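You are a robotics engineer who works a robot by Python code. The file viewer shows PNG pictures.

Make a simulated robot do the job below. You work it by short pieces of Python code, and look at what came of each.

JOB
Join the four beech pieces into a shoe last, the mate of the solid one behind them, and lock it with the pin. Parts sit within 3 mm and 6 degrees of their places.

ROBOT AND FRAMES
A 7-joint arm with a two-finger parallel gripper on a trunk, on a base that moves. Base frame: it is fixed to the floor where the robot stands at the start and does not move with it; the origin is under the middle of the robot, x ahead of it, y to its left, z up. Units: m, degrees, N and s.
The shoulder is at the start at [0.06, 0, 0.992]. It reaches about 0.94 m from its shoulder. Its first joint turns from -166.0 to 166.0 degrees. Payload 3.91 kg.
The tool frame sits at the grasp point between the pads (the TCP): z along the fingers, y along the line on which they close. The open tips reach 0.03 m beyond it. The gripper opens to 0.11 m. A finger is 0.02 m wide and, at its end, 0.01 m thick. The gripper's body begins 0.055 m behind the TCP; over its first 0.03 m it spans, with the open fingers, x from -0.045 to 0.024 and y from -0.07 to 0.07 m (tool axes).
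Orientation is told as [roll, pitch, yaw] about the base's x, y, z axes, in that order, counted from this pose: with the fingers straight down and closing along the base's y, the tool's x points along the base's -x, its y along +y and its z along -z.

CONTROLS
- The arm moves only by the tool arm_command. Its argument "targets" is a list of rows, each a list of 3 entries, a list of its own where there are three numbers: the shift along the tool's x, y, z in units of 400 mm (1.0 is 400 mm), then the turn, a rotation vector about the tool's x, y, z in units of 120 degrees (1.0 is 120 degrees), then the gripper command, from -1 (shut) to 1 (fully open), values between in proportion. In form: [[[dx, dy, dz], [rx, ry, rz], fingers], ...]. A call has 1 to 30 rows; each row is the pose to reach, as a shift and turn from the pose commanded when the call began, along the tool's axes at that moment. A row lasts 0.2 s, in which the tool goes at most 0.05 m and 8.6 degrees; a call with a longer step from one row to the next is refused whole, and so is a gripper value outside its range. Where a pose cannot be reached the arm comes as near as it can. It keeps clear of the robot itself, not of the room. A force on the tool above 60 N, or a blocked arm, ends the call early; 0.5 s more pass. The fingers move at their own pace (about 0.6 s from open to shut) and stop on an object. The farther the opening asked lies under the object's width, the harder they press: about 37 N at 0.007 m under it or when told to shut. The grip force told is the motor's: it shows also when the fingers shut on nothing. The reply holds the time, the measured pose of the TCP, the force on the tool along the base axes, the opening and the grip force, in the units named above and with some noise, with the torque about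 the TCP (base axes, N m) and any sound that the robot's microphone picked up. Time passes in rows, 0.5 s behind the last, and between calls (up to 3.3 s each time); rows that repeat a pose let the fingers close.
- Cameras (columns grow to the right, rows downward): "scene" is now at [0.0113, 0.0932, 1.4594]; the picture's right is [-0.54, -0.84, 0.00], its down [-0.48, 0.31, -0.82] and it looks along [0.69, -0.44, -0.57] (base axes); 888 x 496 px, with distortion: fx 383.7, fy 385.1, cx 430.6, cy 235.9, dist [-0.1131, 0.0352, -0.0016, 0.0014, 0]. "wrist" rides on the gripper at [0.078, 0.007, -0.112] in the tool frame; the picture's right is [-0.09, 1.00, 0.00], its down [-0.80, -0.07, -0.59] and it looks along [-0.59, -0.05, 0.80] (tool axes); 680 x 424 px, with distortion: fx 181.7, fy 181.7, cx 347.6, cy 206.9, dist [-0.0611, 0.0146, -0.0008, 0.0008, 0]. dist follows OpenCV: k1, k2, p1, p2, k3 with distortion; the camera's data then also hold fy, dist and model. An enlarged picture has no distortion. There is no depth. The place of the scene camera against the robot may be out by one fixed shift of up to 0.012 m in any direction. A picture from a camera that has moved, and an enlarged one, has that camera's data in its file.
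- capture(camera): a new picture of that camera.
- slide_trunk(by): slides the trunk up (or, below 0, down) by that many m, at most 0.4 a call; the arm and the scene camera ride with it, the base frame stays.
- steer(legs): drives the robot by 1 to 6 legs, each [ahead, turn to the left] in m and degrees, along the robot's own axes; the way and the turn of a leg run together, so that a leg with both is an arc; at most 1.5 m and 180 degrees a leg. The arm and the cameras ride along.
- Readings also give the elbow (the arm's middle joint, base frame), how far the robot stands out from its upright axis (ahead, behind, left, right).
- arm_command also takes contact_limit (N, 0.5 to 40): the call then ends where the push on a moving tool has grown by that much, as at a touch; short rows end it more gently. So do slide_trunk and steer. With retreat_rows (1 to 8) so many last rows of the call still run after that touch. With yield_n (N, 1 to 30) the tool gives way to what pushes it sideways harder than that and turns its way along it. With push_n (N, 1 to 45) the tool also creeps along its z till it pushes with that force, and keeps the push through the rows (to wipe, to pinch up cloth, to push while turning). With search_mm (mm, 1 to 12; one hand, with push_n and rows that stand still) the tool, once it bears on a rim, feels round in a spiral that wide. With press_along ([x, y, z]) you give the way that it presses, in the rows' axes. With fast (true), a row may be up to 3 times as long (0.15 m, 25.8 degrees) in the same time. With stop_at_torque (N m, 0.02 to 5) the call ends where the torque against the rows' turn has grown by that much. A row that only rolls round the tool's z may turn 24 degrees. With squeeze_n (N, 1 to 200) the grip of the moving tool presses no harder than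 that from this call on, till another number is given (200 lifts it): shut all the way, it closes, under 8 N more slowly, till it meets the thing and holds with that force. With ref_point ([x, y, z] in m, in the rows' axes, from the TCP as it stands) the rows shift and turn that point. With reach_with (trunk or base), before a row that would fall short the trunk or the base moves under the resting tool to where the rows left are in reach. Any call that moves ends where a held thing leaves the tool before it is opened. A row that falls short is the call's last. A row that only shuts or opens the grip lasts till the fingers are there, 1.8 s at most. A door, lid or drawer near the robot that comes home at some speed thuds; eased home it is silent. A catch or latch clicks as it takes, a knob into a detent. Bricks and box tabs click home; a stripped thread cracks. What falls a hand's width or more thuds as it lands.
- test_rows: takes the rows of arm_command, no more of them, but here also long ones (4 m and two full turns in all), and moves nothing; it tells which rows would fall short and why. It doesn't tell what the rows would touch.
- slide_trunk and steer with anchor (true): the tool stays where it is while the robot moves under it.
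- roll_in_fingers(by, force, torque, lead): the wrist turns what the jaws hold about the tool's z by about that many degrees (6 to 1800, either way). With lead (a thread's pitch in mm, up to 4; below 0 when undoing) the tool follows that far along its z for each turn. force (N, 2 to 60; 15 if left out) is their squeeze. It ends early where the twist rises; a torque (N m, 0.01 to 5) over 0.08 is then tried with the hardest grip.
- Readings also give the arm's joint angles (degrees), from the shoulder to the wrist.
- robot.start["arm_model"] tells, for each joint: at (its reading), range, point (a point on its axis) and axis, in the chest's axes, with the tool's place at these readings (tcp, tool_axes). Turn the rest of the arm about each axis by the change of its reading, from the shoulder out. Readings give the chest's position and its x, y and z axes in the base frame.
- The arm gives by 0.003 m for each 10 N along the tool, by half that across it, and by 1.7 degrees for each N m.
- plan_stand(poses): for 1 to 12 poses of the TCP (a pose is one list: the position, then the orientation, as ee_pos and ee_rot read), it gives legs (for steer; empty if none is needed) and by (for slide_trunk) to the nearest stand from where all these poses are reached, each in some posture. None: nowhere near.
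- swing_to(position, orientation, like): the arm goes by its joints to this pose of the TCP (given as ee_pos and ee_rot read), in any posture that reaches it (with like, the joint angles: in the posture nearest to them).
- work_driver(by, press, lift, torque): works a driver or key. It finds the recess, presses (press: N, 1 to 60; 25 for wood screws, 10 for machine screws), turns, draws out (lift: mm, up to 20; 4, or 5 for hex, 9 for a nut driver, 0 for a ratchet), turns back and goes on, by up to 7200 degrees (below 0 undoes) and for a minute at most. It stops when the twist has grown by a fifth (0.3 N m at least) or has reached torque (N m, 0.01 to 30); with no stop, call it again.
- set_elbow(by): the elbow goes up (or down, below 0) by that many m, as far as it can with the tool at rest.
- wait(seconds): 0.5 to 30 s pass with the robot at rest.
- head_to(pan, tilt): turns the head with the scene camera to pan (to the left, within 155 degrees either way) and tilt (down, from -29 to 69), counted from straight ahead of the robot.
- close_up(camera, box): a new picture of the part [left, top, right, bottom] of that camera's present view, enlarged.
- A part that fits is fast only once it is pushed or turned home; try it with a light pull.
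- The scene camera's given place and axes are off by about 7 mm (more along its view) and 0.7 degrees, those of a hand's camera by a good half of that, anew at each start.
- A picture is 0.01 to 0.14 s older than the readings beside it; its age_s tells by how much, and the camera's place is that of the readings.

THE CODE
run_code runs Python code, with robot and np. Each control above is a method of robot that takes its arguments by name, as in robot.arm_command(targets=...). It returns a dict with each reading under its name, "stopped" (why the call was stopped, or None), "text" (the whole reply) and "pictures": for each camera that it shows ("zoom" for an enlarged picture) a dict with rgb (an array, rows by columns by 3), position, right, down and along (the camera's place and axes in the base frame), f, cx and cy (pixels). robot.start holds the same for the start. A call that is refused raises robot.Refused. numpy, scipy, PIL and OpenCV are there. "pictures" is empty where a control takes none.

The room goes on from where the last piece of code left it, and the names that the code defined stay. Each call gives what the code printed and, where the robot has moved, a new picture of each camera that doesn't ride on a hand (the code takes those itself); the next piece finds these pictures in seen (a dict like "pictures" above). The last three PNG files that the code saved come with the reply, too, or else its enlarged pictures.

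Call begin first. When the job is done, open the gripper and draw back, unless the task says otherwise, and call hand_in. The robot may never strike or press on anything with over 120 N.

Request:
begin()

```text
The code runs in /workdir/runs/start0.
clock: 0.0
ee_pos: [0.1781, -0.2862, 1.1484]
ee_rot: [0.0, -0.1, -0.1]
force: [-0.4, 0.1, -0.2]
ft_torque: [0.0, 0.02, -0.05]
opening: 0.11
finger_force: 0.0
joint angles: [7.3, -19.7, -45.3, 111.4, -14.0, 83.0, -49.1]
elbow: [-0.0467, -0.0115, 1.3575]
trunk travel left (down, up): [-0.437, 0.173]
robot x, y, heading: [0.0019, -0.0038, -0.2]
stands out: [0.25, 0.25, 0.258, 0.356]
chest position: [0.0002, 0.0002, 0.9919]
chest axes: [[1.0, 0.0, 0.0], [0.0, 1.0, 0.0], [0.0, 0.0, 1.0]]
head pan, tilt: [-32.9, 35.0]
at 0 s; pictures: scene
```

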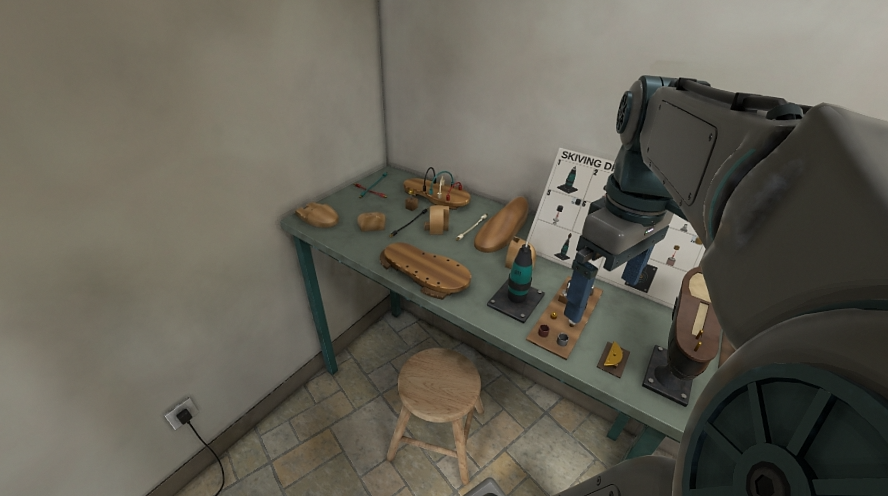

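```python
print(robot.start.keys())
print(robot.start['arm_model'])
for k,v in robot.start['pictures'].items():
    print(k,{a:b for a,b in v.items() if a!='rgb'})
r=robot.close_up(camera='scene', box=[280,150,560,310])
print(r['text'])
```

```text
dict_keys(['stopped', 'text', 'clock', 'ee_pos', 'ee_rot', 'force', 'ft_torque', 'opening', 'finger_force', 'joint angles', 'elbow', 'trunk travel left (down, up)', 'robot x, y, heading', 'stands out', 'chest position', 'chest axes', 'head pan, tilt', 'pictures', 'arm_model'])
{'at': [7.25, -19.74, -45.33, 111.39, -14.0, 82.99, -49.1], 'range': [[-164.0, 164.0], [-84.0, 118.0], [-147.0, 147.0], [2.0, 147.0], [-164.0, 164.0], [-115.0, 115.0], [-172.0, 172.0]], 'point': [[0.06, 0.0, -0.1599], [0.06, 0.0, 0.0001], [0.0218, 0.0049, 0.1074], [-0.0459, -0.0136, 0.3667], [0.0229, -0.107, 0.3894], [0.1776, -0.2856, 0.3603], [0.1776, -0.2856, 0.2903]], 'axis': [[0.0, 0.0, -1.0], [0.1262, 0.992, 0.0], [-0.335, 0.0426, 0.9412], [0.7527, 0.613, 0.2402], [0.6499, -0.7502, -0.1222], [0.7558, 0.6548, 0.0], [-0.0001, 0.0001, -1.0]], 'slides': [False, False, False, False, False, False, False], 'tcp': [0.1776, -0.2855, 0.1553], 'tool_axes': [[-1.0, -0.0001, 0.0001], [-0.0001, 1.0, 0.0001], [-0.0001, 0.0001, -1.0]]}
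scene {'position': array([0.0113, 0.0932, 1.4594]), 'right': array([-0.543 , -0.8397,  0.    ]), 'down': array([-0.482 ,  0.3117, -0.8189]), 'along': array([ 0.6876, -0.4447, -0.574 ]), 'f': 383.7, 'cx': 430.6, 'cy': 235.9, 'fy': 385.1, 'dist': array([-0.1131,  0.0352, -0.0016,  0.0014,  0.    ]), 'model': 'radial', 'age_s': 0.079}
wrist {'position': array([ 0.0994, -0.28  ,  1.2593]), 'right': array([ 8.88e-02,  9.96e-01, -2.00e-04]), 'down': array([ 0.8016, -0.0713,  0.5936]), 'along': array([ 0.5913, -0.0529, -0.8047]), 'f': 181.7, 'cx': 347.6, 'cy': 206.9, 'fy': 181.7, 'dist': array([-0.0611,  0.0146, -0.0008,  0.0008,  0.    ]), 'model': 'radial', 'age_s': 0.101}
3.05 times; it has an f, cx and cy of its own
at 0 s; pictures: 002_zoom.png
```

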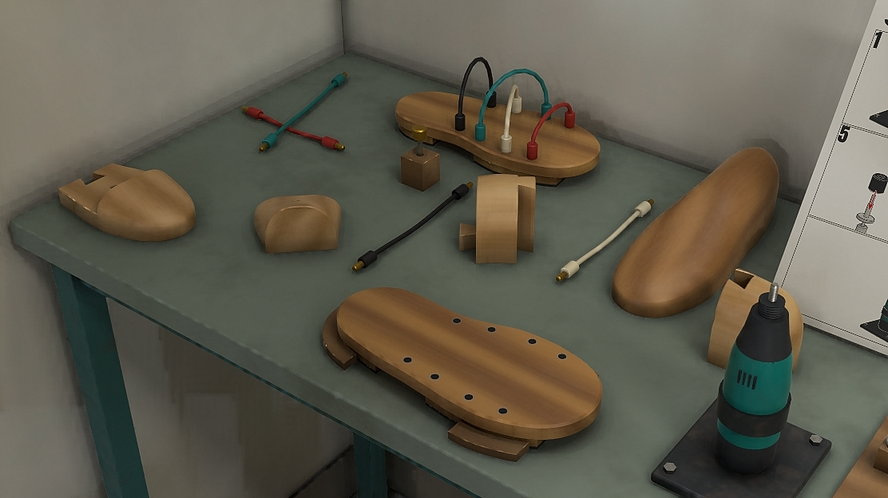

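```python
from PIL import Image
import os
def zoom(cam, box, name):
    r=robot.close_up(camera=cam, box=box)
    p=r['pictures']['zoom']
    Image.fromarray(p['rgb']).save(name)
    return p
z1=zoom('scene',[285,180,415,252],'a.png')
z2=zoom('scene',[390,175,520,248],'b.png')
z3=zoom('scene',[440,185,590,290],'c.png')
```

```text
at 0 s; pictures: a.png, b.png, c.png
```

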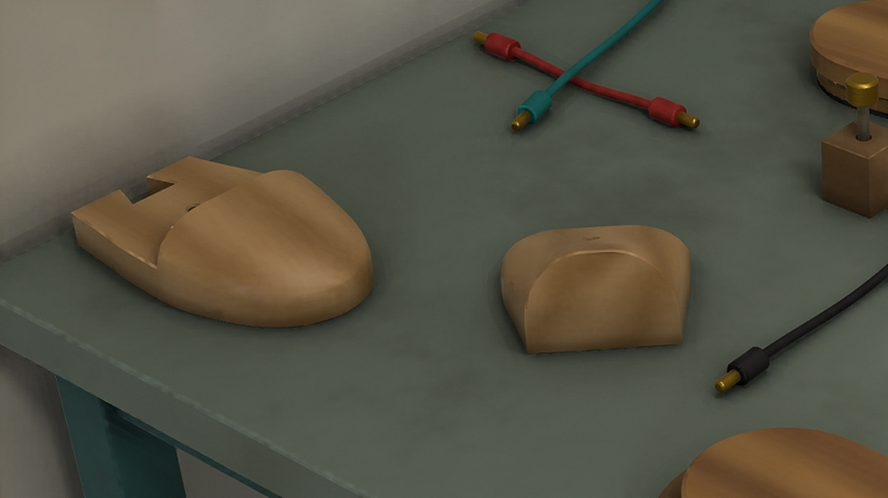

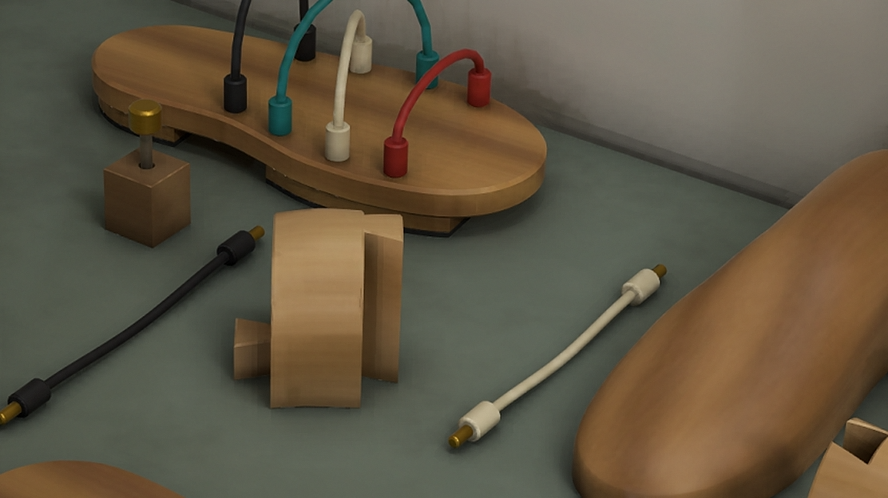

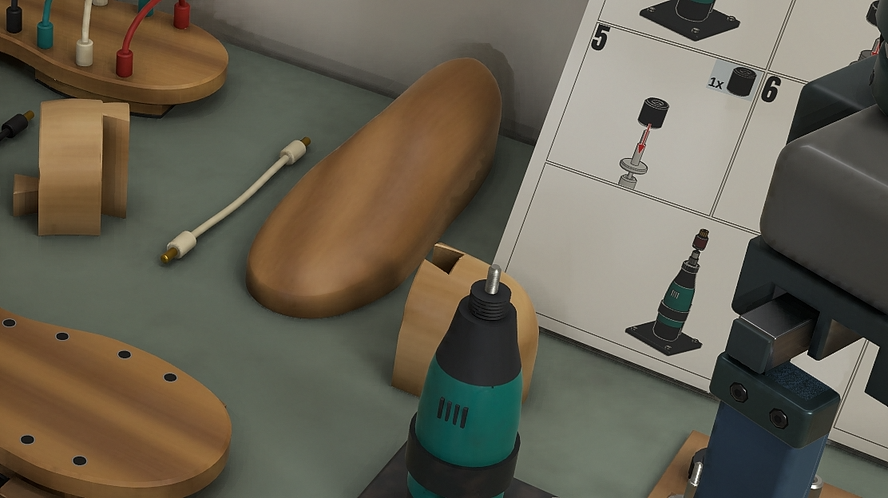

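```python
r=robot.capture(camera='wrist')
Image.fromarray(r['pictures']['wrist']['rgb']).save('w.png')
z3=zoom('scene',[500,130,760,420],'c.png')
```

```text
at 0 s; pictures: w.png, c.png
```

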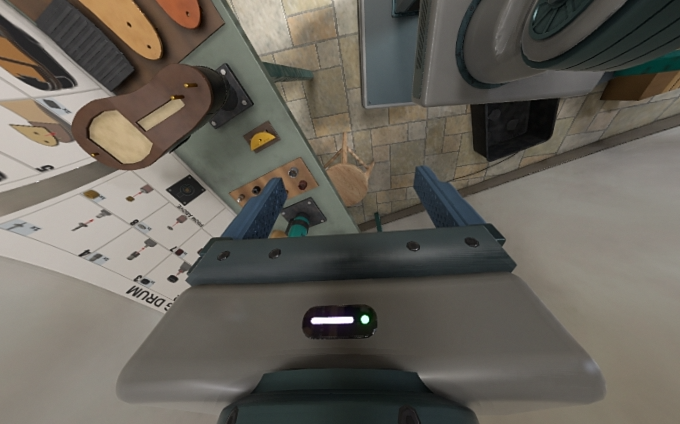

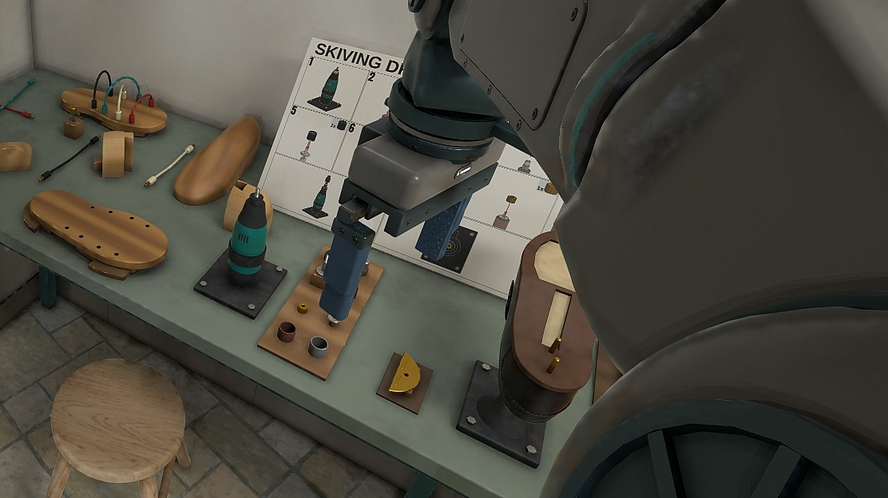

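```python
import cv2
from scipy.spatial.transform import Rotation as Rot
np.set_printoptions(precision=4,suppress=True,linewidth=160)
def Kof(p):
    return np.array([[p['f'],0,p['cx']],[0,p.get('fy',p['f']),p['cy']],[0,0,1.]])
def Rof(p):
    R=np.array([p['right'],p['down'],p['along']],float)
    u,s,vt=np.linalg.svd(R); return u@vt
def distof(p):
    d=p.get('dist',None)
    return np.zeros(5) if d is None else np.array(d,float)
def ray(p,u,v):
    xy=cv2.undistortPointsIter(np.array([[[u,v]]],float),Kof(p),distof(p),None,None,(cv2.TERM_CRITERIA_COUNT|cv2.TERM_CRITERIA_EPS,100,1e-9))[0,0]
    d=Rof(p).T@np.array([xy[0],xy[1],1.]); return np.array(p['position'],float), d/np.linalg.norm(d)
def onz(p,u,v,z):
    o,d=ray(p,u,v); return o+d*(z-o[2])/d[2]
def proj(p,P):
    P=np.atleast_2d(np.array(P,float)); Q=(P-np.array(p['position']))@Rof(p).T
    uv,_=cv2.projectPoints(Q,np.zeros(3),np.zeros(3),Kof(p),distof(p)); return uv[:,0,:]
def tri(obs):
    A=np.zeros((3,3));b=np.zeros(3);rs=[]
    for p,u,v in obs:
        o,d=ray(p,u,v);M=np.eye(3)-np.outer(d,d);A+=M;b+=M@o;rs.append((o,M))
    X=np.linalg.solve(A,b); return X,[round(float(np.linalg.norm(M@(X-o))),4) for o,M in rs]
S0=robot.start['pictures']['scene'];W0=robot.start['pictures']['wrist']
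print('leg foot',onz(S0,333,374,0), 'leg2',onz(S0,396,316,0))
print('yellow',tri([(S0,614,355),(W0,262,139)]))
print('stool',tri([(S0,440,384),(W0,348,184)]))
for z in (0.7,0.75,0.8):
    print(z,[onz(S0,u,v,z) for u,v in [(280,222),(388,165),(680,432),(318,214),(371,222),(438,222),(520,260),(412,205)]])
print('wall',onz(S0,150,494,0),onz(S0,385,313,0))
```

```text
leg foot [ 1.0989 -0.0922  0.    ] leg2 [ 1.2562 -0.5001  0.    ]
yellow (array([ 0.2124, -0.5025,  0.8039]), [0.0058, 0.0058])
stool (array([ 0.5959, -0.3221,  0.3751]), [0.0031, 0.0031])
0.7 [array([ 1.2988, -0.0745,  0.7   ]), array([ 1.5162, -0.6411,  0.7   ]), array([ 0.0458, -0.5444,  0.7   ]), array([ 1.2741, -0.2142,  0.7   ]), array([ 1.1129, -0.3603,  0.7   ]), array([ 0.9801, -0.5653,  0.7   ]), array([ 0.6546, -0.6616,  0.7   ]), array([ 1.1359, -0.5477,  0.7   ])]
0.75 [array([ 1.214 , -0.0634,  0.75  ]), array([ 1.4171, -0.5927,  0.75  ]), array([ 0.0435, -0.5025,  0.75  ]), array([ 1.1909, -0.194 ,  0.75  ]), array([ 1.0404, -0.3304,  0.75  ]), array([ 0.9163, -0.522 ,  0.75  ]), array([ 0.6122, -0.6119,  0.75  ]), array([ 1.0619, -0.5055,  0.75  ])]
0.8 [array([ 1.1292, -0.0524,  0.8   ]), array([ 1.3181, -0.5444,  0.8   ]), array([ 0.0412, -0.4605,  0.8   ]), array([ 1.1078, -0.1737,  0.8   ]), array([ 0.9678, -0.3006,  0.8   ]), array([ 0.8525, -0.4786,  0.8   ]), array([ 0.5699, -0.5622,  0.8   ]), array([ 0.9878, -0.4633,  0.8   ])]
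wall [0.9636 0.6645 0.    ] [ 1.3053 -0.462   0.    ]
at 0 s; pictures: none, as the robot has not moved
```

```python
def cap(cam,name=None):
    p=robot.capture(camera=cam)['pictures'][cam]
    if name: Image.fromarray(p['rgb']).save(name)
    return p
r=robot.head_to(pan=0,tilt=55); S1=cap('scene','a.png')
r=robot.head_to(pan=70,tilt=45); S2=cap('scene','b.png')
r=robot.head_to(pan=-20,tilt=42); print(r['text']); S3=cap('scene')
```

```text
clock: 5.2
ee_pos: [0.1782, -0.2862, 1.1484]
ee_rot: [0.0, -0.1, -0.1]
force: [0.8, -0.4, -0.2]
ft_torque: [0.03, 0.04, 0.02]
opening: 0.11
finger_force: 0.1
joint angles: [7.3, -19.7, -45.3, 111.4, -14.0, 83.0, -49.1]
elbow: [-0.0467, -0.0115, 1.3575]
trunk travel left (down, up): [-0.437, 0.173]
robot x, y, heading: [0.0019, -0.0038, -0.2]
stands out: [0.25, 0.25, 0.258, 0.356]
chest position: [0.0002, 0.0002, 0.9919]
chest axes: [[1.0, 0.0, 0.0], [0.0, 1.0, 0.0], [0.0, 0.0, 1.0]]
head pan, tilt: [-20.0, 42.0]
at 5 s; pictures: scene, a.png, b.png
```

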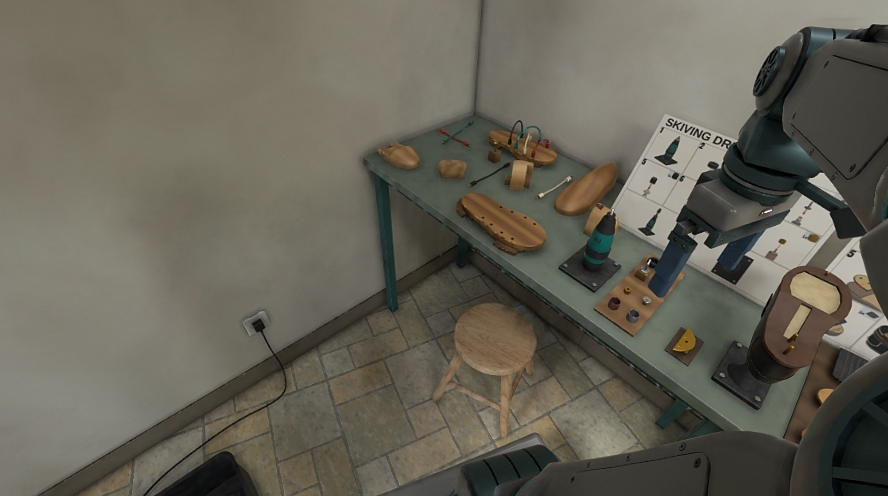

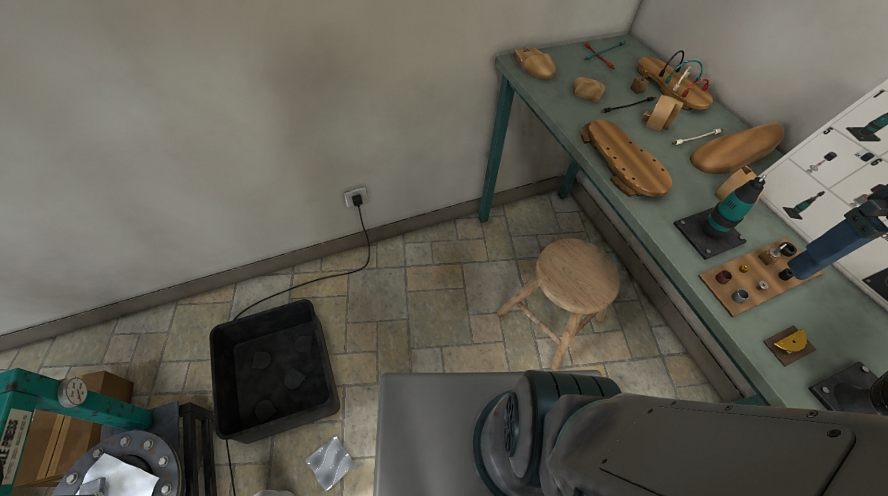

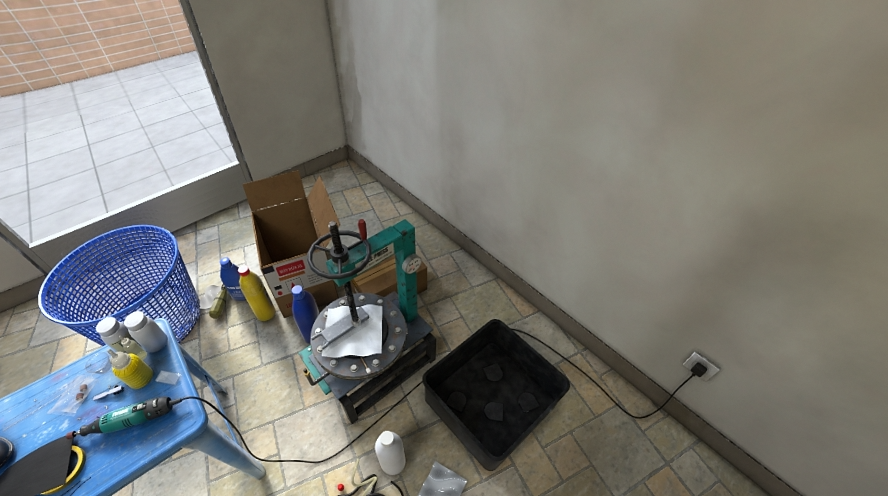

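```python
def ortho(p,z,xr,yr,res,ang=0,org=(0,0)):
    # image: up = +X', left=+Y' in frame rotated by ang
    xs=np.arange(xr[1],xr[0],-res); ys=np.arange(yr[1],yr[0],-res)
    X,Y=np.meshgrid(xs,ys,indexing='ij'); c,s=np.cos(np.radians(ang)),np.sin(np.radians(ang))
    P=np.stack([org[0]+c*X-s*Y,org[1]+s*X+c*Y,np.full_like(X,z)],-1).reshape(-1,3)
    Q=(P-np.array(p['position']))@Rof(p).T
    x=Q[:,0]/Q[:,2];y=Q[:,1]/Q[:,2];k1,k2,p1,p2,k3=distof(p);r2=x*x+y*y
    f=1+k1*r2+k2*r2*r2+k3*r2**3
    xd=x*f+2*p1*x*y+p2*(r2+2*x*x);yd=y*f+p1*(r2+2*y*y)+2*p2*x*y
    K=Kof(p);u=K[0,0]*xd+K[0,2];v=K[1,1]*yd+K[1,2]
    u[Q[:,2]<0.01]=-10
    im=cv2.remap(p['rgb'],u.reshape(X.shape).astype('f4'),v.reshape(X.shape).astype('f4'),cv2.INTER_CUBIC)
    return im
def grid(im,xr,yr,res,step,col=(255,255,0),alpha=0.45):
    im=np.ascontiguousarray(im);o=im.copy()
    for x in np.arange(np.ceil(xr[0]/step),xr[1]/step)*step:
        r=int(round((xr[1]-x)/res));cv2.line(o,(0,r),(im.shape[1],r),col,1)
    for y in np.arange(np.ceil(yr[0]/step),yr[1]/step)*step:
        c=int(round((yr[1]-y)/res));cv2.line(o,(c,0),(c,im.shape[0]),col,1)
    im=cv2.addWeighted(o,alpha,im,1-alpha,0)
    for x in np.arange(np.ceil(xr[0]/step),xr[1]/step)*step:
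        r=int(round((xr[1]-x)/res));cv2.putText(im,'%.3g'%round(x,3),(2,r-2),0,0.4,(255,255,255),1)
    for y in np.arange(np.ceil(yr[0]/step),yr[1]/step)*step:
        c=int(round((yr[1]-y)/res));cv2.putText(im,'%.3g'%round(y,3),(c+2,12),0,0.4,(255,255,255),1)
    return im
xr=(-0.4,1.5);yr=(-0.9,1.2)
a=ortho(S1,0,xr,yr,0.0025);b=ortho(S2,0,xr,yr,0.0025)
m=(a.sum(-1)==0);a[m]=b[m]
Image.fromarray(grid(a,xr,yr,0.0025,0.2)).save('a.png')
xr=(0,1.5);yr=(-0.9,0.2)
Image.fromarray(grid(ortho(S0,0.79,xr,yr,0.0015),xr,yr,0.0015,0.1)).save('b.png')
print(onz(S1,484,222,0),onz(S1,500,314,0),onz(S1,553,368,0))
```

```text
[ 1.0888 -0.0979  0.    ] [ 0.6287 -0.127   0.    ] [ 0.4088 -0.306   0.    ]
at 5 s; pictures: a.png, b.png
```

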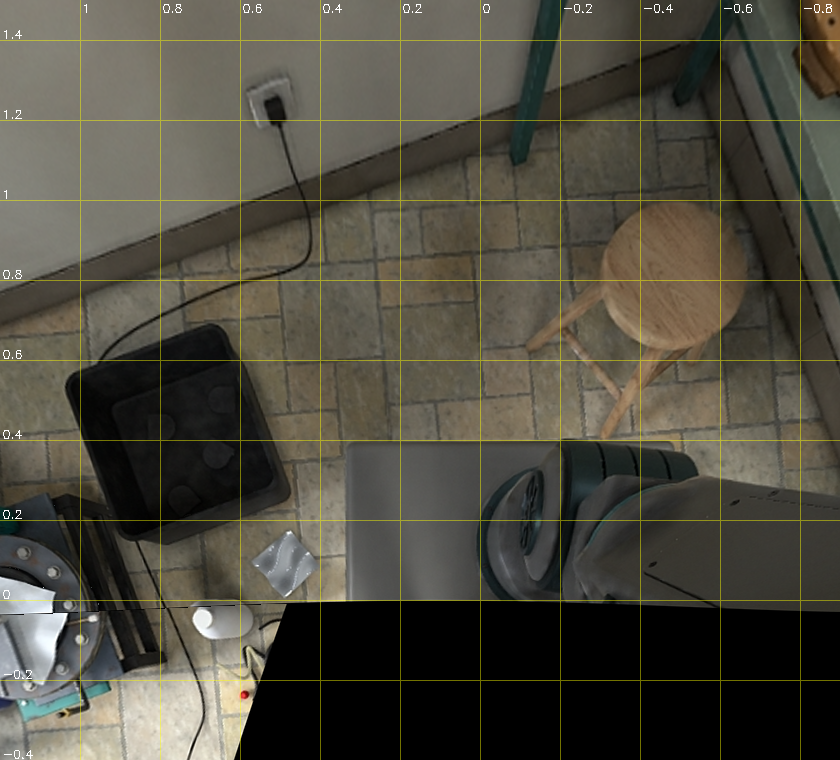

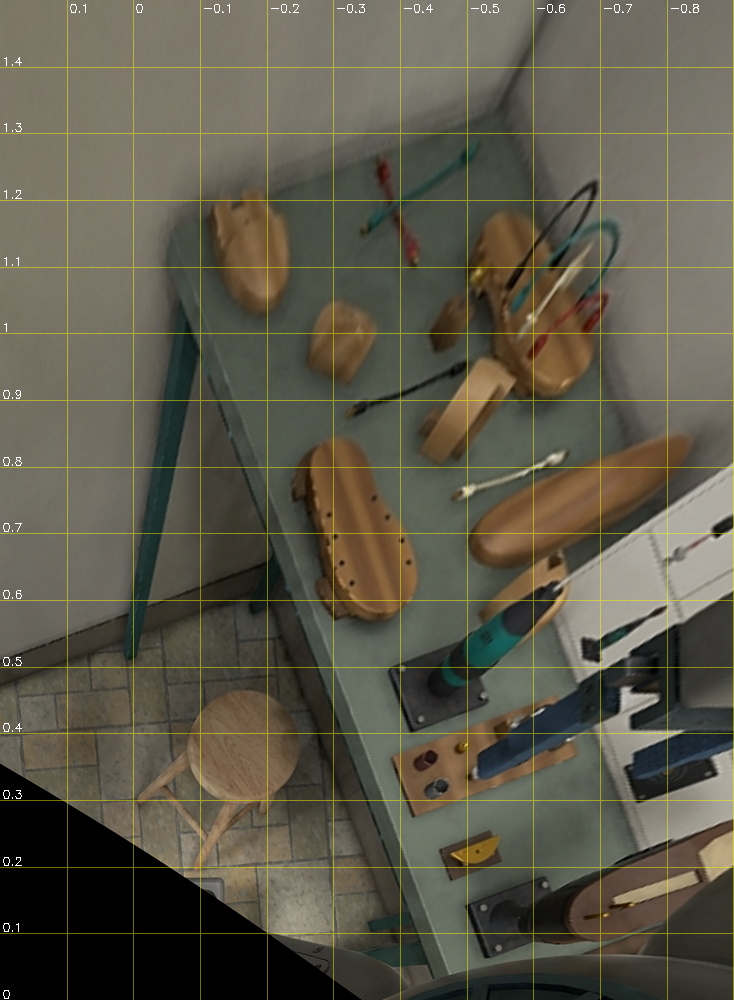

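```python
r=robot.head_to(pan=150,tilt=62); S4=cap('scene','a.png')
r=robot.head_to(pan=-140,tilt=62); S5=cap('scene','b.png')
r=robot.head_to(pan=20,tilt=62); S6=cap('scene')
for p in (S1,S2,S4,S5,S6): print(p['position'])
```

```text
[0.0073 0.1501 1.4264]
[-0.0438  0.2397  1.4418]
[-0.1403  0.187   1.4165]
[-0.133   0.1025  1.4165]
[-0.0072  0.1751  1.4166]
at 15 s; pictures: scene, a.png, b.png
```

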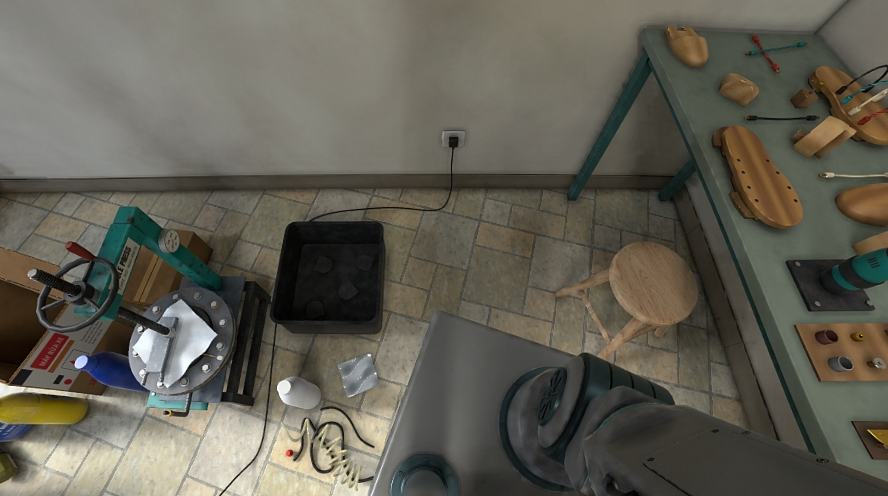

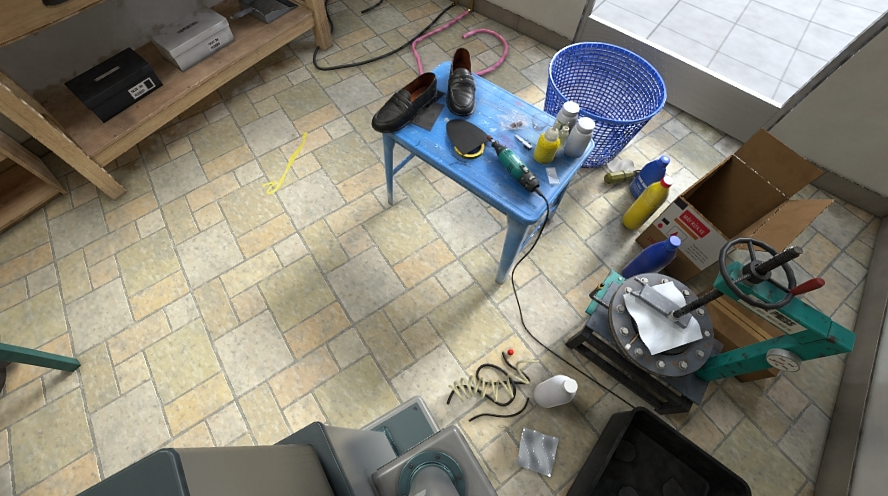

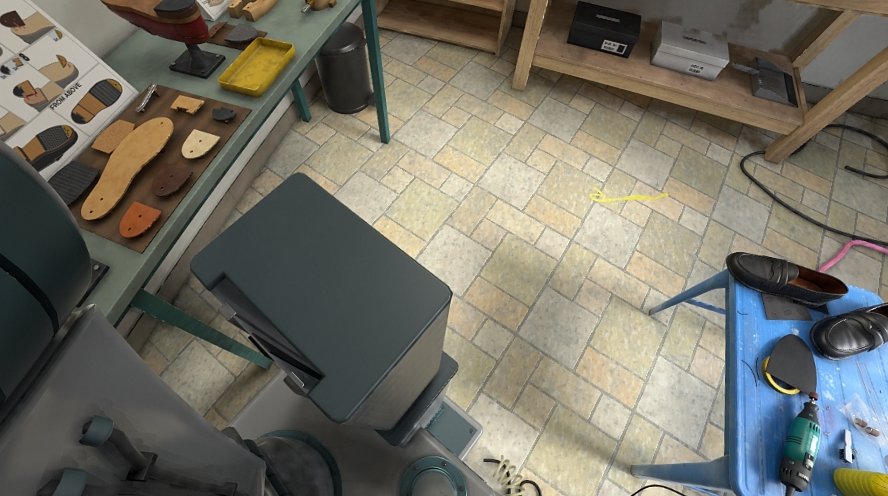

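```python
xr=(-0.7,1.1);yr=(-0.4,1.2)
# table frame: X'=u (toward back wall), Y'=v (left)
ANG=-70.5
a=ortho(S6,0,xr,yr,0.002,ang=ANG)
Image.fromarray(grid(a,xr,yr,0.002,0.1)).save('a.png')
r=robot.steer(legs=[[0,19.7],[0.25,0]]); print(r['text'])
r=robot.head_to(pan=-35,tilt=50); S7=cap('scene')
```

```text
clock: 18.7
ee_pos: [0.4966, -0.1216, 1.1481]
ee_rot: [0.0, 0.0, 20.2]
force: [-0.3, -0.9, 0.6]
ft_torque: [0.0, -0.04, 0.01]
opening: 0.11
finger_force: 0.1
joint angles: [7.3, -19.7, -45.3, 111.4, -14.0, 83.0, -49.1]
elbow: [0.1909, 0.0567, 1.3588]
trunk travel left (down, up): [-0.437, 0.173]
robot x, y, heading: [0.2327, 0.088, 20.3]
stands out: [0.251, 0.257, 0.265, 0.356]
chest position: [0.232, 0.0861, 0.9923]
chest axes: [[0.9389, 0.3441, 0.0002], [-0.3441, 0.9389, 0.0], [-0.0002, -0.0001, 1.0]]
head pan, tilt: [19.9, 62.0]
at 20 s; pictures: scene, a.png
```

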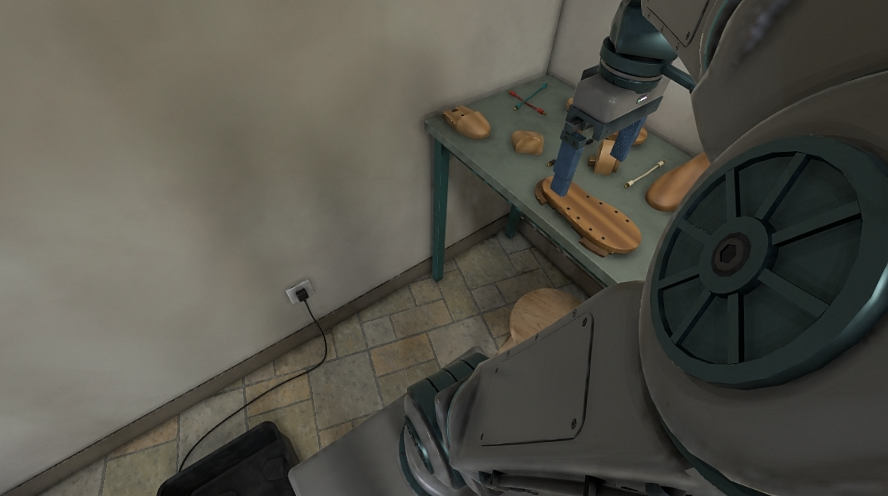

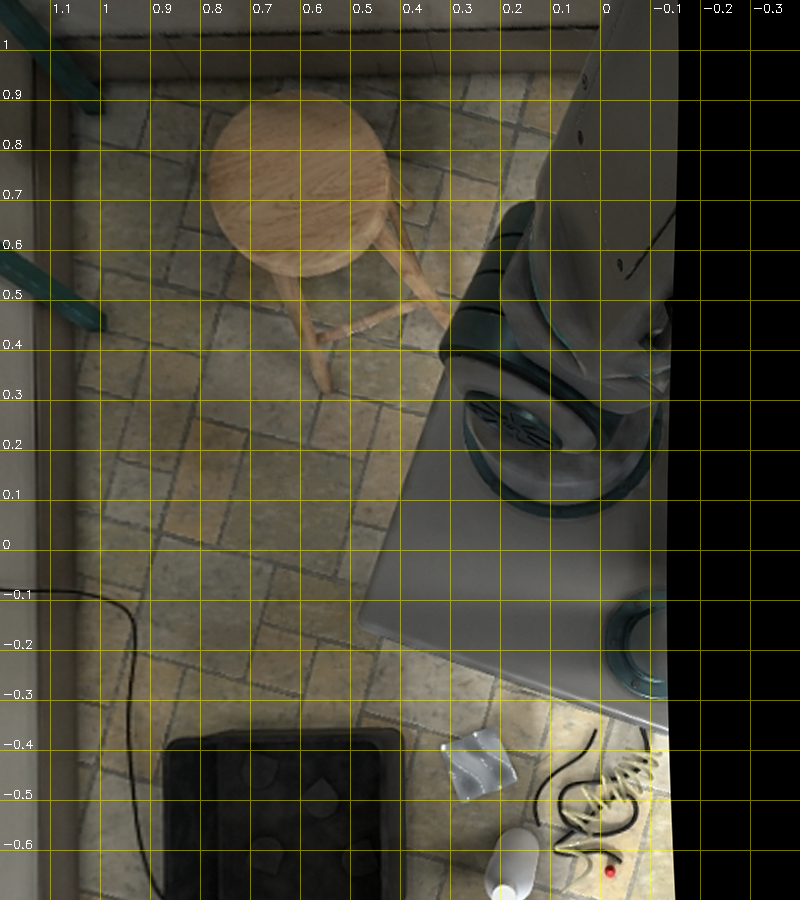

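```python
ANG=-70.5
RT=Rot.from_euler('z',ANG,degrees=True).as_matrix()   # table -> base
R0=np.diag([-1.,1,-1])
def toT(p):
    q=dict(p)
    for k in ('position','right','down','along'): q[k]=RT.T@np.array(p[k],float)
    return q
def poseT(r):
    R=Rot.from_euler('xyz',r['ee_rot'],degrees=True).as_matrix()@R0
    return RT.T@np.array(r['ee_pos'],float), RT.T@R
def RofT(yaw,pitch=0,roll=0):
    # yaw about z, after tilting about own horizontal axes
    return Rot.from_euler('xyz',[roll,pitch,yaw],degrees=True).as_matrix()@R0
def eulT(R): return Rot.from_matrix(R@R0.T).as_euler('xyz',degrees=True)
def toBase(P,R):
    return list(map(float,RT@np.array(P))), list(map(float,Rot.from_matrix(RT@R@R0.T).as_euler('xyz',degrees=True)))
ST={'g':1.0,'r':None}
def upd(r,sync=True):
    ST['r']=r; ST['mP'],ST['mR']=poseT(r)
    if sync: ST['P'],ST['R']=ST['mP'].copy(),ST['mR'].copy()
    return r
def show(r=None,tag=''):
    r=r or ST['r'];P,R=poseT(r)
    print(tag,'P',P,'eul',eulT(R).round(1),'F',(RT.T@np.array(r['force'])).round(1),'T',(RT.T@np.array(r['ft_torque'])).round(2),'open',r['opening'],'ff',r['finger_force'],'stop',r['stopped'])
    extra=[l for l in r['text'].split('\n') if l.split(':')[0] not in ('clock','ee_pos','ee_rot','force','ft_torque','opening','finger_force','joint angles','elbow','trunk travel left (down, up)','robot x, y, heading','stands out','chest position','chest axes','head pan, tilt') and not l.startswith('at ')]
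    if extra: print('   ',extra)
def body():
    r=ST['r'];x,y,h=r['robot x, y, heading']
    print('base',(RT.T@np.array(r['chest position'])),'head',h-ANG,'joints',r['joint angles'],'elbow',RT.T@np.array(r['elbow']),'trunk',r['trunk travel left (down, up)'])
def row(P,R,g,P0=None,R0_=None):
    P0=ST['P'] if P0 is None else P0; Rb=ST['R'] if R0_ is None else R0_
    d=Rb.T@(np.array(P)-P0)/0.4; rv=Rot.from_matrix(Rb.T@R).as_rotvec(degrees=True)/120
    return [list(map(float,d)),list(map(float,rv)),float(g)]
def path(P,R,step=0.03,astep=7):
    P=np.array(P,float);rv=Rot.from_matrix(ST['R'].T@R).as_rotvec()
    n=max(1,int(np.ceil(np.linalg.norm(P-ST['P'])/step-1e-6)),int(np.ceil(np.degrees(np.linalg.norm(rv))/astep-1e-6)))
    return [(ST['P']+(P-ST['P'])*t, ST['R']@Rot.from_rotvec(rv*t).as_matrix()) for t in np.arange(1,n+1)/n]
def test(P,R):
    r=robot.test_rows(targets=[row(P,R,ST['g'])]); return r['text']
def move(P=None,R=None,g=None,step=0.03,astep=7,hold=0,quiet=False,**kw):
    P=ST['P'] if P is None else np.array(P,float); R=ST['R'] if R is None else R
    if g is not None: ST['g']=g
    pts=path(P,R,step,astep)+[(P,R)]*hold
    while pts:
        ch,pts=pts[:30],pts[30:]
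        r=robot.arm_command(targets=[row(p,q,ST['g']) for p,q in ch],**kw)
        upd(r,sync=False)
        err=np.linalg.norm(ST['mP']-ch[-1][0])
        if r['stopped'] or err>0.006:
            upd(r); show(r,'!! err %.4f'%err); return r
        ST['P'],ST['R']=ch[-1][0].copy(),ch[-1][1].copy()
    if not quiet: show(r)
    return r
def gval(w): return float(np.clip(w/0.11*2-1,-1,1))
def capT(cam,name=None):
    p=toT(cap(cam,name)); p['tP'],p['tR']=ST['mP'].copy(),ST['mR'].copy(); return p
def zoomT(cam,box,name=None):
    p=toT(robot.close_up(camera=cam,box=[float(b) for b in box])['pictures']['zoom'])
    p['tP'],p['tR']=ST['mP'].copy(),ST['mR'].copy()
    if name: Image.fromarray(p['rgb']).save(name)
    return p
r=upd(robot.steer(legs=[[0,-7],[0.24,0],[0,6.2]])); show(); body()
print(r['text'])
```

```text
P [0.31   0.6615 1.1473] eul [ 0.   0.  89.7] F [0.3 0.2 0.2] T [ 0.01  0.02 -0.01] open 0.11 ff 0.1 stop None
base [0.0247 0.4859 0.9916] head 89.8 joints [7.3, -19.8, -45.3, 111.4, -14.0, 82.9, -49.1] elbow [0.0364 0.4413 1.3596] trunk [-0.437, 0.173]
clock: 23.6
ee_pos: [0.727, -0.0714, 1.1473]
ee_rot: [0.0, 0.0, 19.2]
force: [0.3, -0.2, 0.2]
ft_torque: [0.02, 0.0, -0.01]
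opening: 0.11
finger_force: 0.1
joint angles: [7.3, -19.8, -45.3, 111.4, -14.0, 82.9, -49.1]
elbow: [0.4281, 0.113, 1.3596]
trunk travel left (down, up): [-0.437, 0.173]
robot x, y, heading: [0.4652, 0.1396, 19.3]
stands out: [0.252, 0.252, 0.258, 0.356]
chest position: [0.4663, 0.1389, 0.9916]
chest axes: [[0.9438, 0.3305, 0.0], [-0.3305, 0.9438, 0.0], [0.0, 0.0, 1.0]]
head pan, tilt: [-34.9, 50.1]
at 24 s; pictures: scene
```

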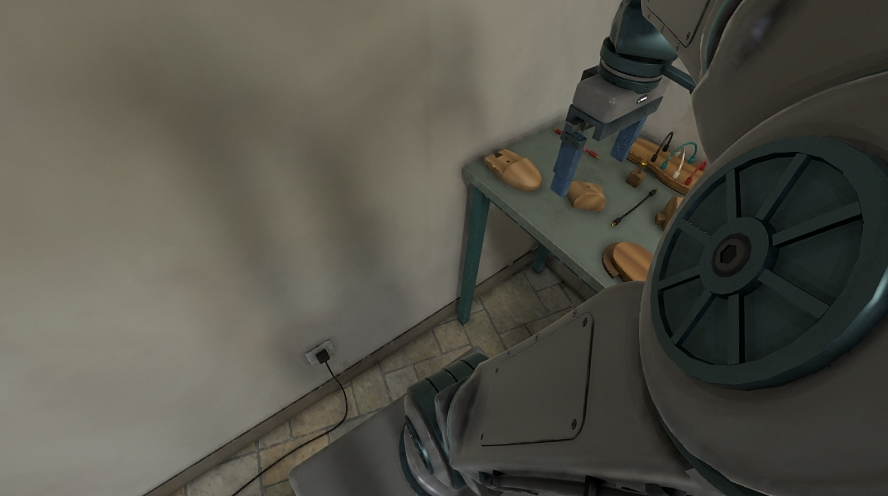

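```python
print(test([0.56,0.72,1.08],RofT(90)))
move([0.56,0.72,1.08],RofT(90)); body()
W1=capT('wrist','a.png')
move([0.60,0.50,1.08],RofT(90)); body()
W2=capT('wrist','b.png')
```

```text
every row is in reach
 P [0.5604 0.7198 1.0781] eul [ 0.1 -0.  89.7] F [-1.1  0.4  1.1] T [ 0.01 -0.04 -0.01] open 0.11 ff 0.1 stop None
    ["joints allow a turn about the tool's z of: [280.0, -90.0]"]
base [0.0247 0.4858 0.9914] head 89.8 joints [40.3, 37.3, -55.1, 72.1, 29.9, 85.3, -91.9] elbow [0.2109 0.7141 1.2788] trunk [-0.437, 0.173]
 P [0.6005 0.5016 1.0811] eul [ 0.1 -0.2 90.3] F [-0.5 -0.1 -0.4] T [-0.02  0.02 -0.02] open 0.11 ff 0.0 stop None
    ["joints allow a turn about the tool's z of: [300.0, -70.0]"]
base [0.0248 0.486  0.9913] head 89.8 joints [65.0, 39.6, -54.4, 67.7, 31.4, 87.3, -114.4] elbow [0.2736 0.6262 1.2709] trunk [-0.437, 0.173]
at 28 s; pictures: scene, a.png, b.png
```

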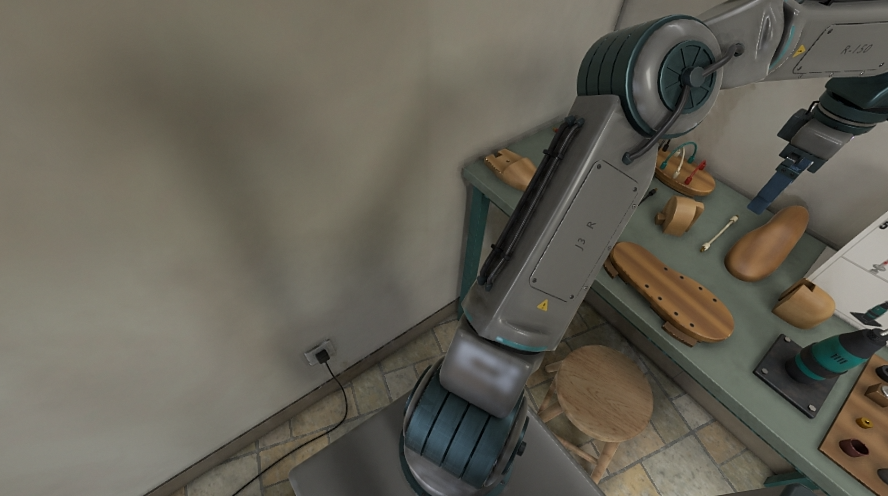

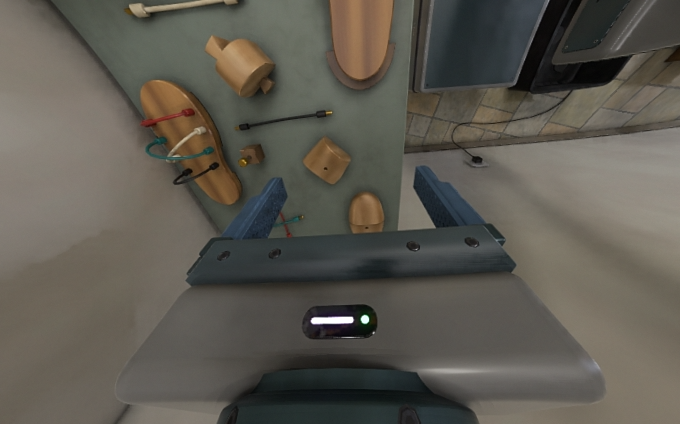

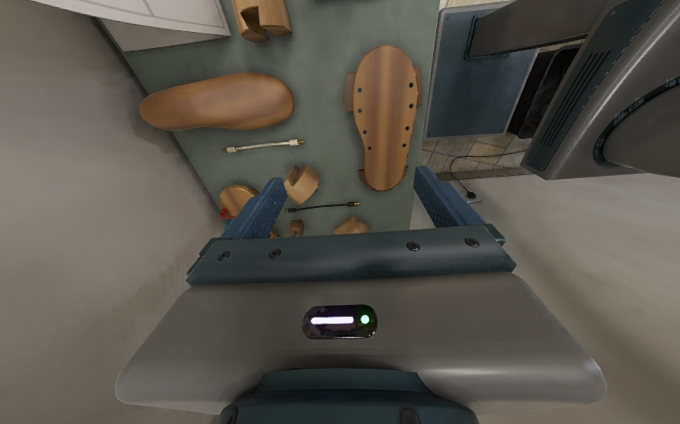

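```python
Z1=zoomT('scene',[735,262,883,345],'a.png')
Z2=zoomT('scene',[615,175,763,258],'b.png')
Z3=zoomT('scene',[690,195,870,295],'c.png')
```

```text
at 28 s; pictures: a.png, b.png, c.png
```

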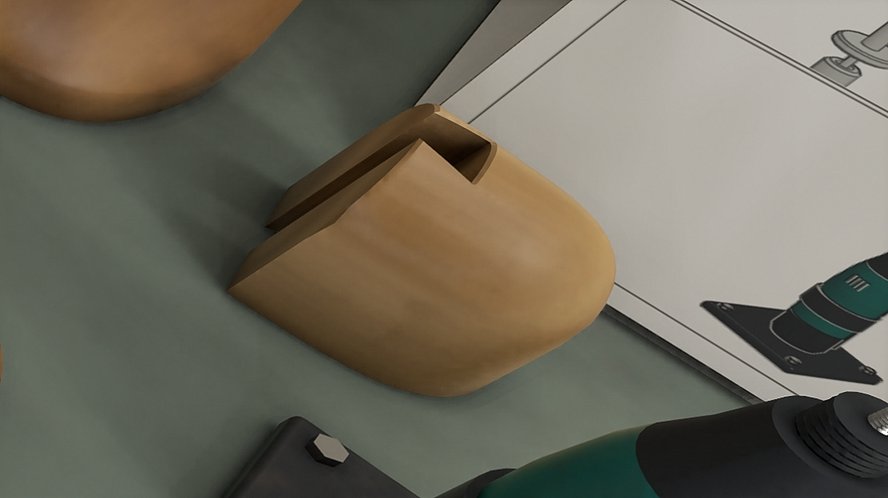

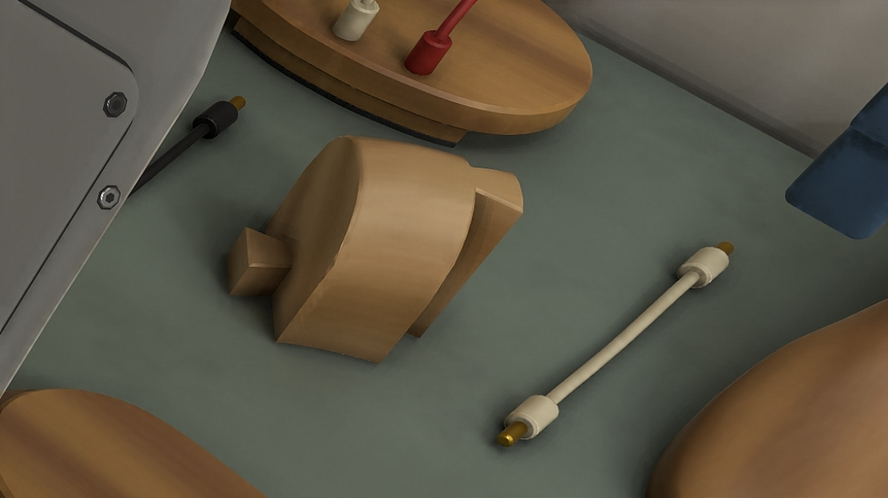

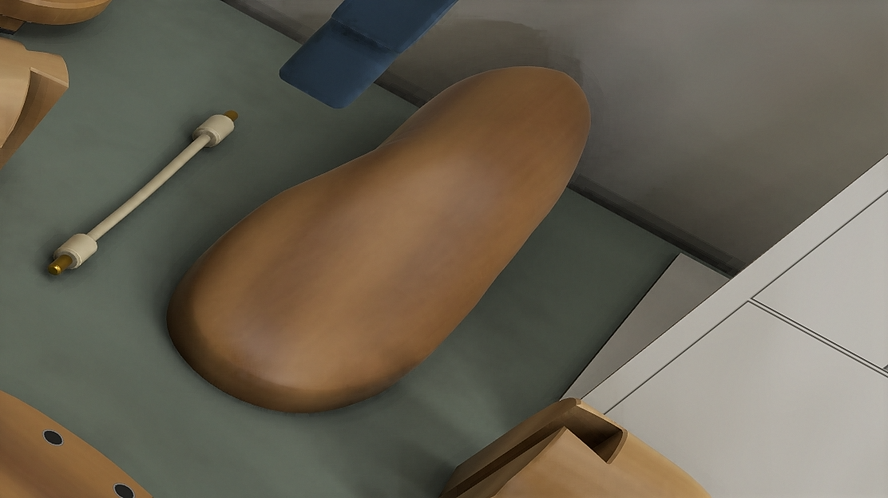

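```python
print({k:v for k,v in Z1.items() if k!='rgb'})
print({k:v for k,v in W2.items() if k!='rgb'})
def camnow(cam='wrist'):
    return capT(cam)
def look(P,half,name=None,cam='wrist',p=None):
    p=p or capT(cam)
    H,W=p['rgb'].shape[:2]
    c=proj(p,P)[0]
    pts=np.array(P)+half*np.array([Rof(p)[1],-Rof(p)[1]])
    uv=proj(p,pts);h=max(np.linalg.norm(uv[0]-uv[1])/2,H/12);w=h*W/H
    h=min(h,H/2-1);w=min(w,W/2-1)
    c=np.array([np.clip(c[0],w,W-w),np.clip(c[1],h,H-h)])
    return zoomT(cam,[c[0]-w,c[1]-h,c[0]+w,c[1]+h],name)
z=look([0.52,0.55,0.81],0.1,'a.png')
print({k:v for k,v in z.items() if k!='rgb'},z['rgb'].shape)
print(tri([(W1,327,113),(W2,357,203)]), tri([(W1,238,128),(W2,290,210)]))
```

```text
{'position': array([-0.0748,  0.4832,  1.4333]), 'right': array([ 0.818 , -0.5752,  0.    ]), 'down': array([-0.4412, -0.6276, -0.6414]), 'along': array([ 0.3689,  0.5247, -0.7672]), 'f': 1992.1, 'cx': -1680.7, 'cy': -136.1, 'age_s': 0.075, 'tP': array([0.6005, 0.5016, 1.0811]), 'tR': array([[ 0.0052, -1.    , -0.0018],
       [-1.    , -0.0052,  0.0035],
       [-0.0035,  0.0017, -1.    ]])}
{'position': array([0.5943, 0.4234, 1.1916]), 'right': array([-0.9966,  0.0829,  0.0013]), 'down': array([0.0674, 0.8   , 0.5962]), 'along': array([ 0.0484,  0.5942, -0.8028]), 'f': 181.7, 'cx': 347.6, 'cy': 206.9, 'fy': 181.7, 'dist': array([-0.0611,  0.0146, -0.0008,  0.0008,  0.    ]), 'model': 'radial', 'age_s': 0.096, 'tP': array([0.6005, 0.5016, 1.0811]), 'tR': array([[ 0.0052, -1.    , -0.0018],
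       [-1.    , -0.0052,  0.0035],
       [-0.0035,  0.0017, -1.    ]])}
{'position': array([0.5943, 0.4234, 1.1916]), 'right': array([-0.9966,  0.0829,  0.0013]), 'down': array([0.0674, 0.8   , 0.5962]), 'along': array([ 0.0484,  0.5942, -0.8028]), 'f': 784.2, 'cx': 159.0, 'cy': 490.7, 'age_s': 0.096, 'tP': array([0.6005, 0.5016, 1.0811]), 'tR': array([[ 0.0052, -1.    , -0.0018],
       [-1.    , -0.0052,  0.0035],
       [-0.0035,  0.0017, -1.    ]])} (423, 680, 3)
(array([0.5945, 0.6963, 0.8098]), [0.0024, 0.0024]) (array([0.7737, 0.7031, 0.8132]), [0.0037, 0.0037])
at 28 s; pictures: a.png
```

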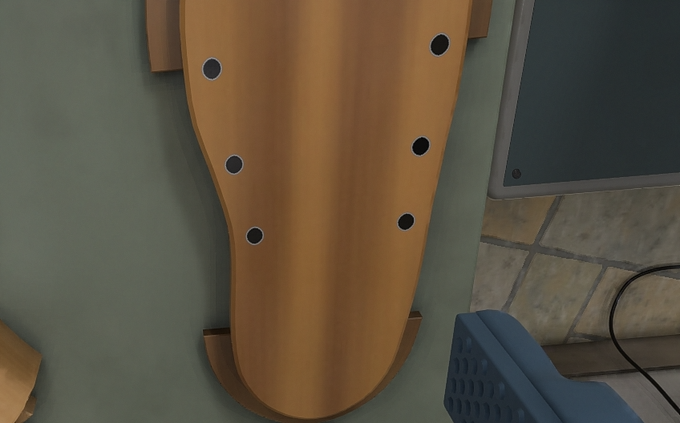

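```python
from scipy import ndimage as ndi
def blobs(p,thr=50):
    g=p['rgb'].astype(float); m=(g[...,0]<thr+15)&(np.abs(g[...,0]-g[...,1])<12)
    m=ndi.binary_opening(m,iterations=1)
    lab,n=ndi.label(m);out=[]
    for i,s in enumerate(ndi.find_objects(lab)):
        mm=lab[s]==i+1;a=mm.sum();h,w=mm.shape
        if 30<a<1500 and a/(h*w)>0.6 and 0.4<h/w<2.5:
            cy,cx=ndi.center_of_mass(mm);out.append((cx+s[1].start,cy+s[0].start,a))
    return out
z=look([0.52,0.48,0.83],0.09,'a.png')
bl=blobs(z);print(bl)
print([onz(z,b[0],b[1],0.83) for b in bl])
S8=capT('scene')
print('drill top',tri([(toT(S0),526,243),(toT(S1),764,178),(S8,884,334)]))
```

```text
[(np.float64(418.0711743772242), np.float64(114.09252669039145), np.int64(281)), (np.float64(202.37262357414448), np.float64(138.34220532319392), np.int64(263)), (np.float64(416.4786324786325), np.float64(203.76923076923077), np.int64(234)), (np.float64(202.51141552511416), np.float64(226.46118721461187), np.int64(219)), (np.float64(398.5858585858586), np.float64(299.07070707070704), np.int64(198)), (np.float64(223.3370786516854), np.float64(316.26404494382024), np.int64(178)), (np.float64(384.7098765432099), np.float64(369.8703703703704), np.int64(162)), (np.float64(242.6687898089172), np.float64(383.1783439490446), np.int64(157))]
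[array([0.4882, 0.4446, 0.83  ]), array([0.5755, 0.4456, 0.83  ]), array([0.4847, 0.4767, 0.83  ]), array([0.5768, 0.4778, 0.83  ]), array([0.488 , 0.5151, 0.83  ]), array([0.5687, 0.5159, 0.83  ]), array([0.491 , 0.5474, 0.83  ]), array([0.5601, 0.5481, 0.83  ])]
drill top (array([0.5754, 0.2862, 0.9632]), [0.0052, 0.0026, 0.003])
at 28 s; pictures: a.png
```

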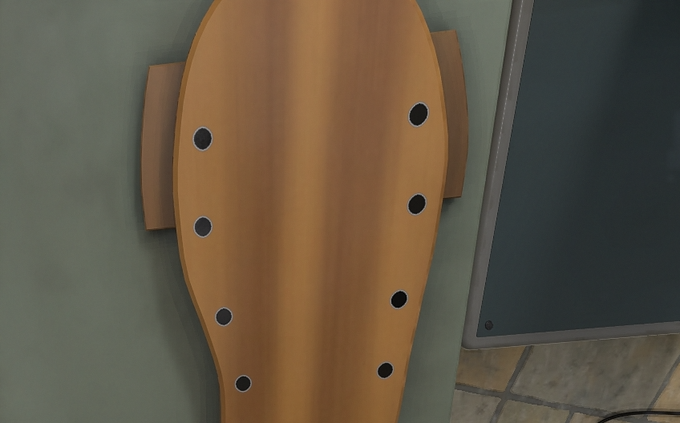

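```python
DOTS=np.array([onz(z,b[0],b[1],0.83) for b in bl])
CAL=[z]
C0=np.array([0.53,0.51,0.83])
poses=[((0.53,0.52,0.98),90,0,0),((0.53,0.52,1.0),45,0,0),((0.53,0.52,0.97),0,0,0),((0.53,0.52,1.05),0,0,15),((0.50,0.53,1.0),-45,0,0),((0.53,0.52,0.98),-90,0,0),((0.53,0.56,1.05),-90,20,0),((0.55,0.52,1.02),-135,0,0)]
for P,y,pi,ro in poses:
    R=RofT(y,pi,ro)
    t=test(P,R)
    if 'every row' not in t: print('skip',P,y,t); continue
    move(P,R,hold=2,quiet=True)
    upd(robot.wait(seconds=0.5),sync=False);show()
    CAL.append(look([0.53,0.497,0.83],0.075))
body()
ims=[c['rgb'][:420] for c in CAL]
while len(ims)%3: ims.append(ims[0]*0)
Image.fromarray(np.vstack([np.hstack(ims[i:i+3]) for i in range(0,len(ims),3)])).resize((1360,280*len(ims)//3)).save('a.png')
```

```text
P [0.531  0.5219 0.9822] eul [ 0.  -0.1 90.3] F [ 0.1 -0.5 -0.3] T [ 0.01 -0.    0.02] open 0.11 ff 0.0 stop None
    ['mean force: [0.08, 0.23, -0.24]']
 P [0.5307 0.5212 0.9996] eul [-0.2 -0.1 45.3] F [-0.5 -0.5  0.6] T [0.02 0.05 0.  ] open 0.11 ff 0.0 stop None
    ['mean force: [-0.48, -0.01, 0.05]']
 P [0.5315 0.5218 0.9704] eul [-0.1 -0.1  0.2] F [-0.  -0.7  0.4] T [-0.    0.02 -0.02] open 0.11 ff 0.2 stop None
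    ['mean force: [-0.06, -0.07, -0.1]']
 P [0.531  0.5222 1.049 ] eul [15.  -0.3  0.2] F [-0.2  0.4  0.1] T [ 0.02 -0.02  0.02] open 0.11 ff 0.0 stop None
    ['mean force: [-0.18, 0.23, 0.09]']
 P [0.5012 0.5323 0.9998] eul [ -0.1  -0.2 -44.9] F [-0.   0.5 -0.4] T [-0.    0.02 -0.02] open 0.11 ff 0.0 stop None
    ['mean force: [0.23, -0.21, -0.05]']
 P [0.5311 0.5213 0.9806] eul [ -0.    0.1 -89.9] F [ 0.  -0.2  0.1] T [ 0.   -0.05  0.  ] open 0.11 ff 0.1 stop None
    ['mean force: [0.02, 0.18, -0.1]']
 P [0.5312 0.5604 1.0496] eul [  0.   19.8 -89.9] F [ 0.5 -0.4 -0.4] T [0.   0.   0.01] open 0.11 ff 0.0 stop None
    ['mean force: [0.05, -0.16, 0.31]']
 P [0.5501 0.5202 1.0199] eul [   0.     0.  -134.8] F [-0.5  0.2  1.1] T [0.01 0.01 0.01] open 0.11 ff 0.1 stop None
    ['mean force: [0.02, -0.26, -0.37]']
base [0.0246 0.4861 0.9913] head 89.8 joints [45.4, 61.3, -94.7, 88.6, 61.3, 94.8, 88.2] elbow [0.2867 0.7503 1.1763] trunk [-0.437, 0.173]
at 46 s; pictures: scene, a.png
```

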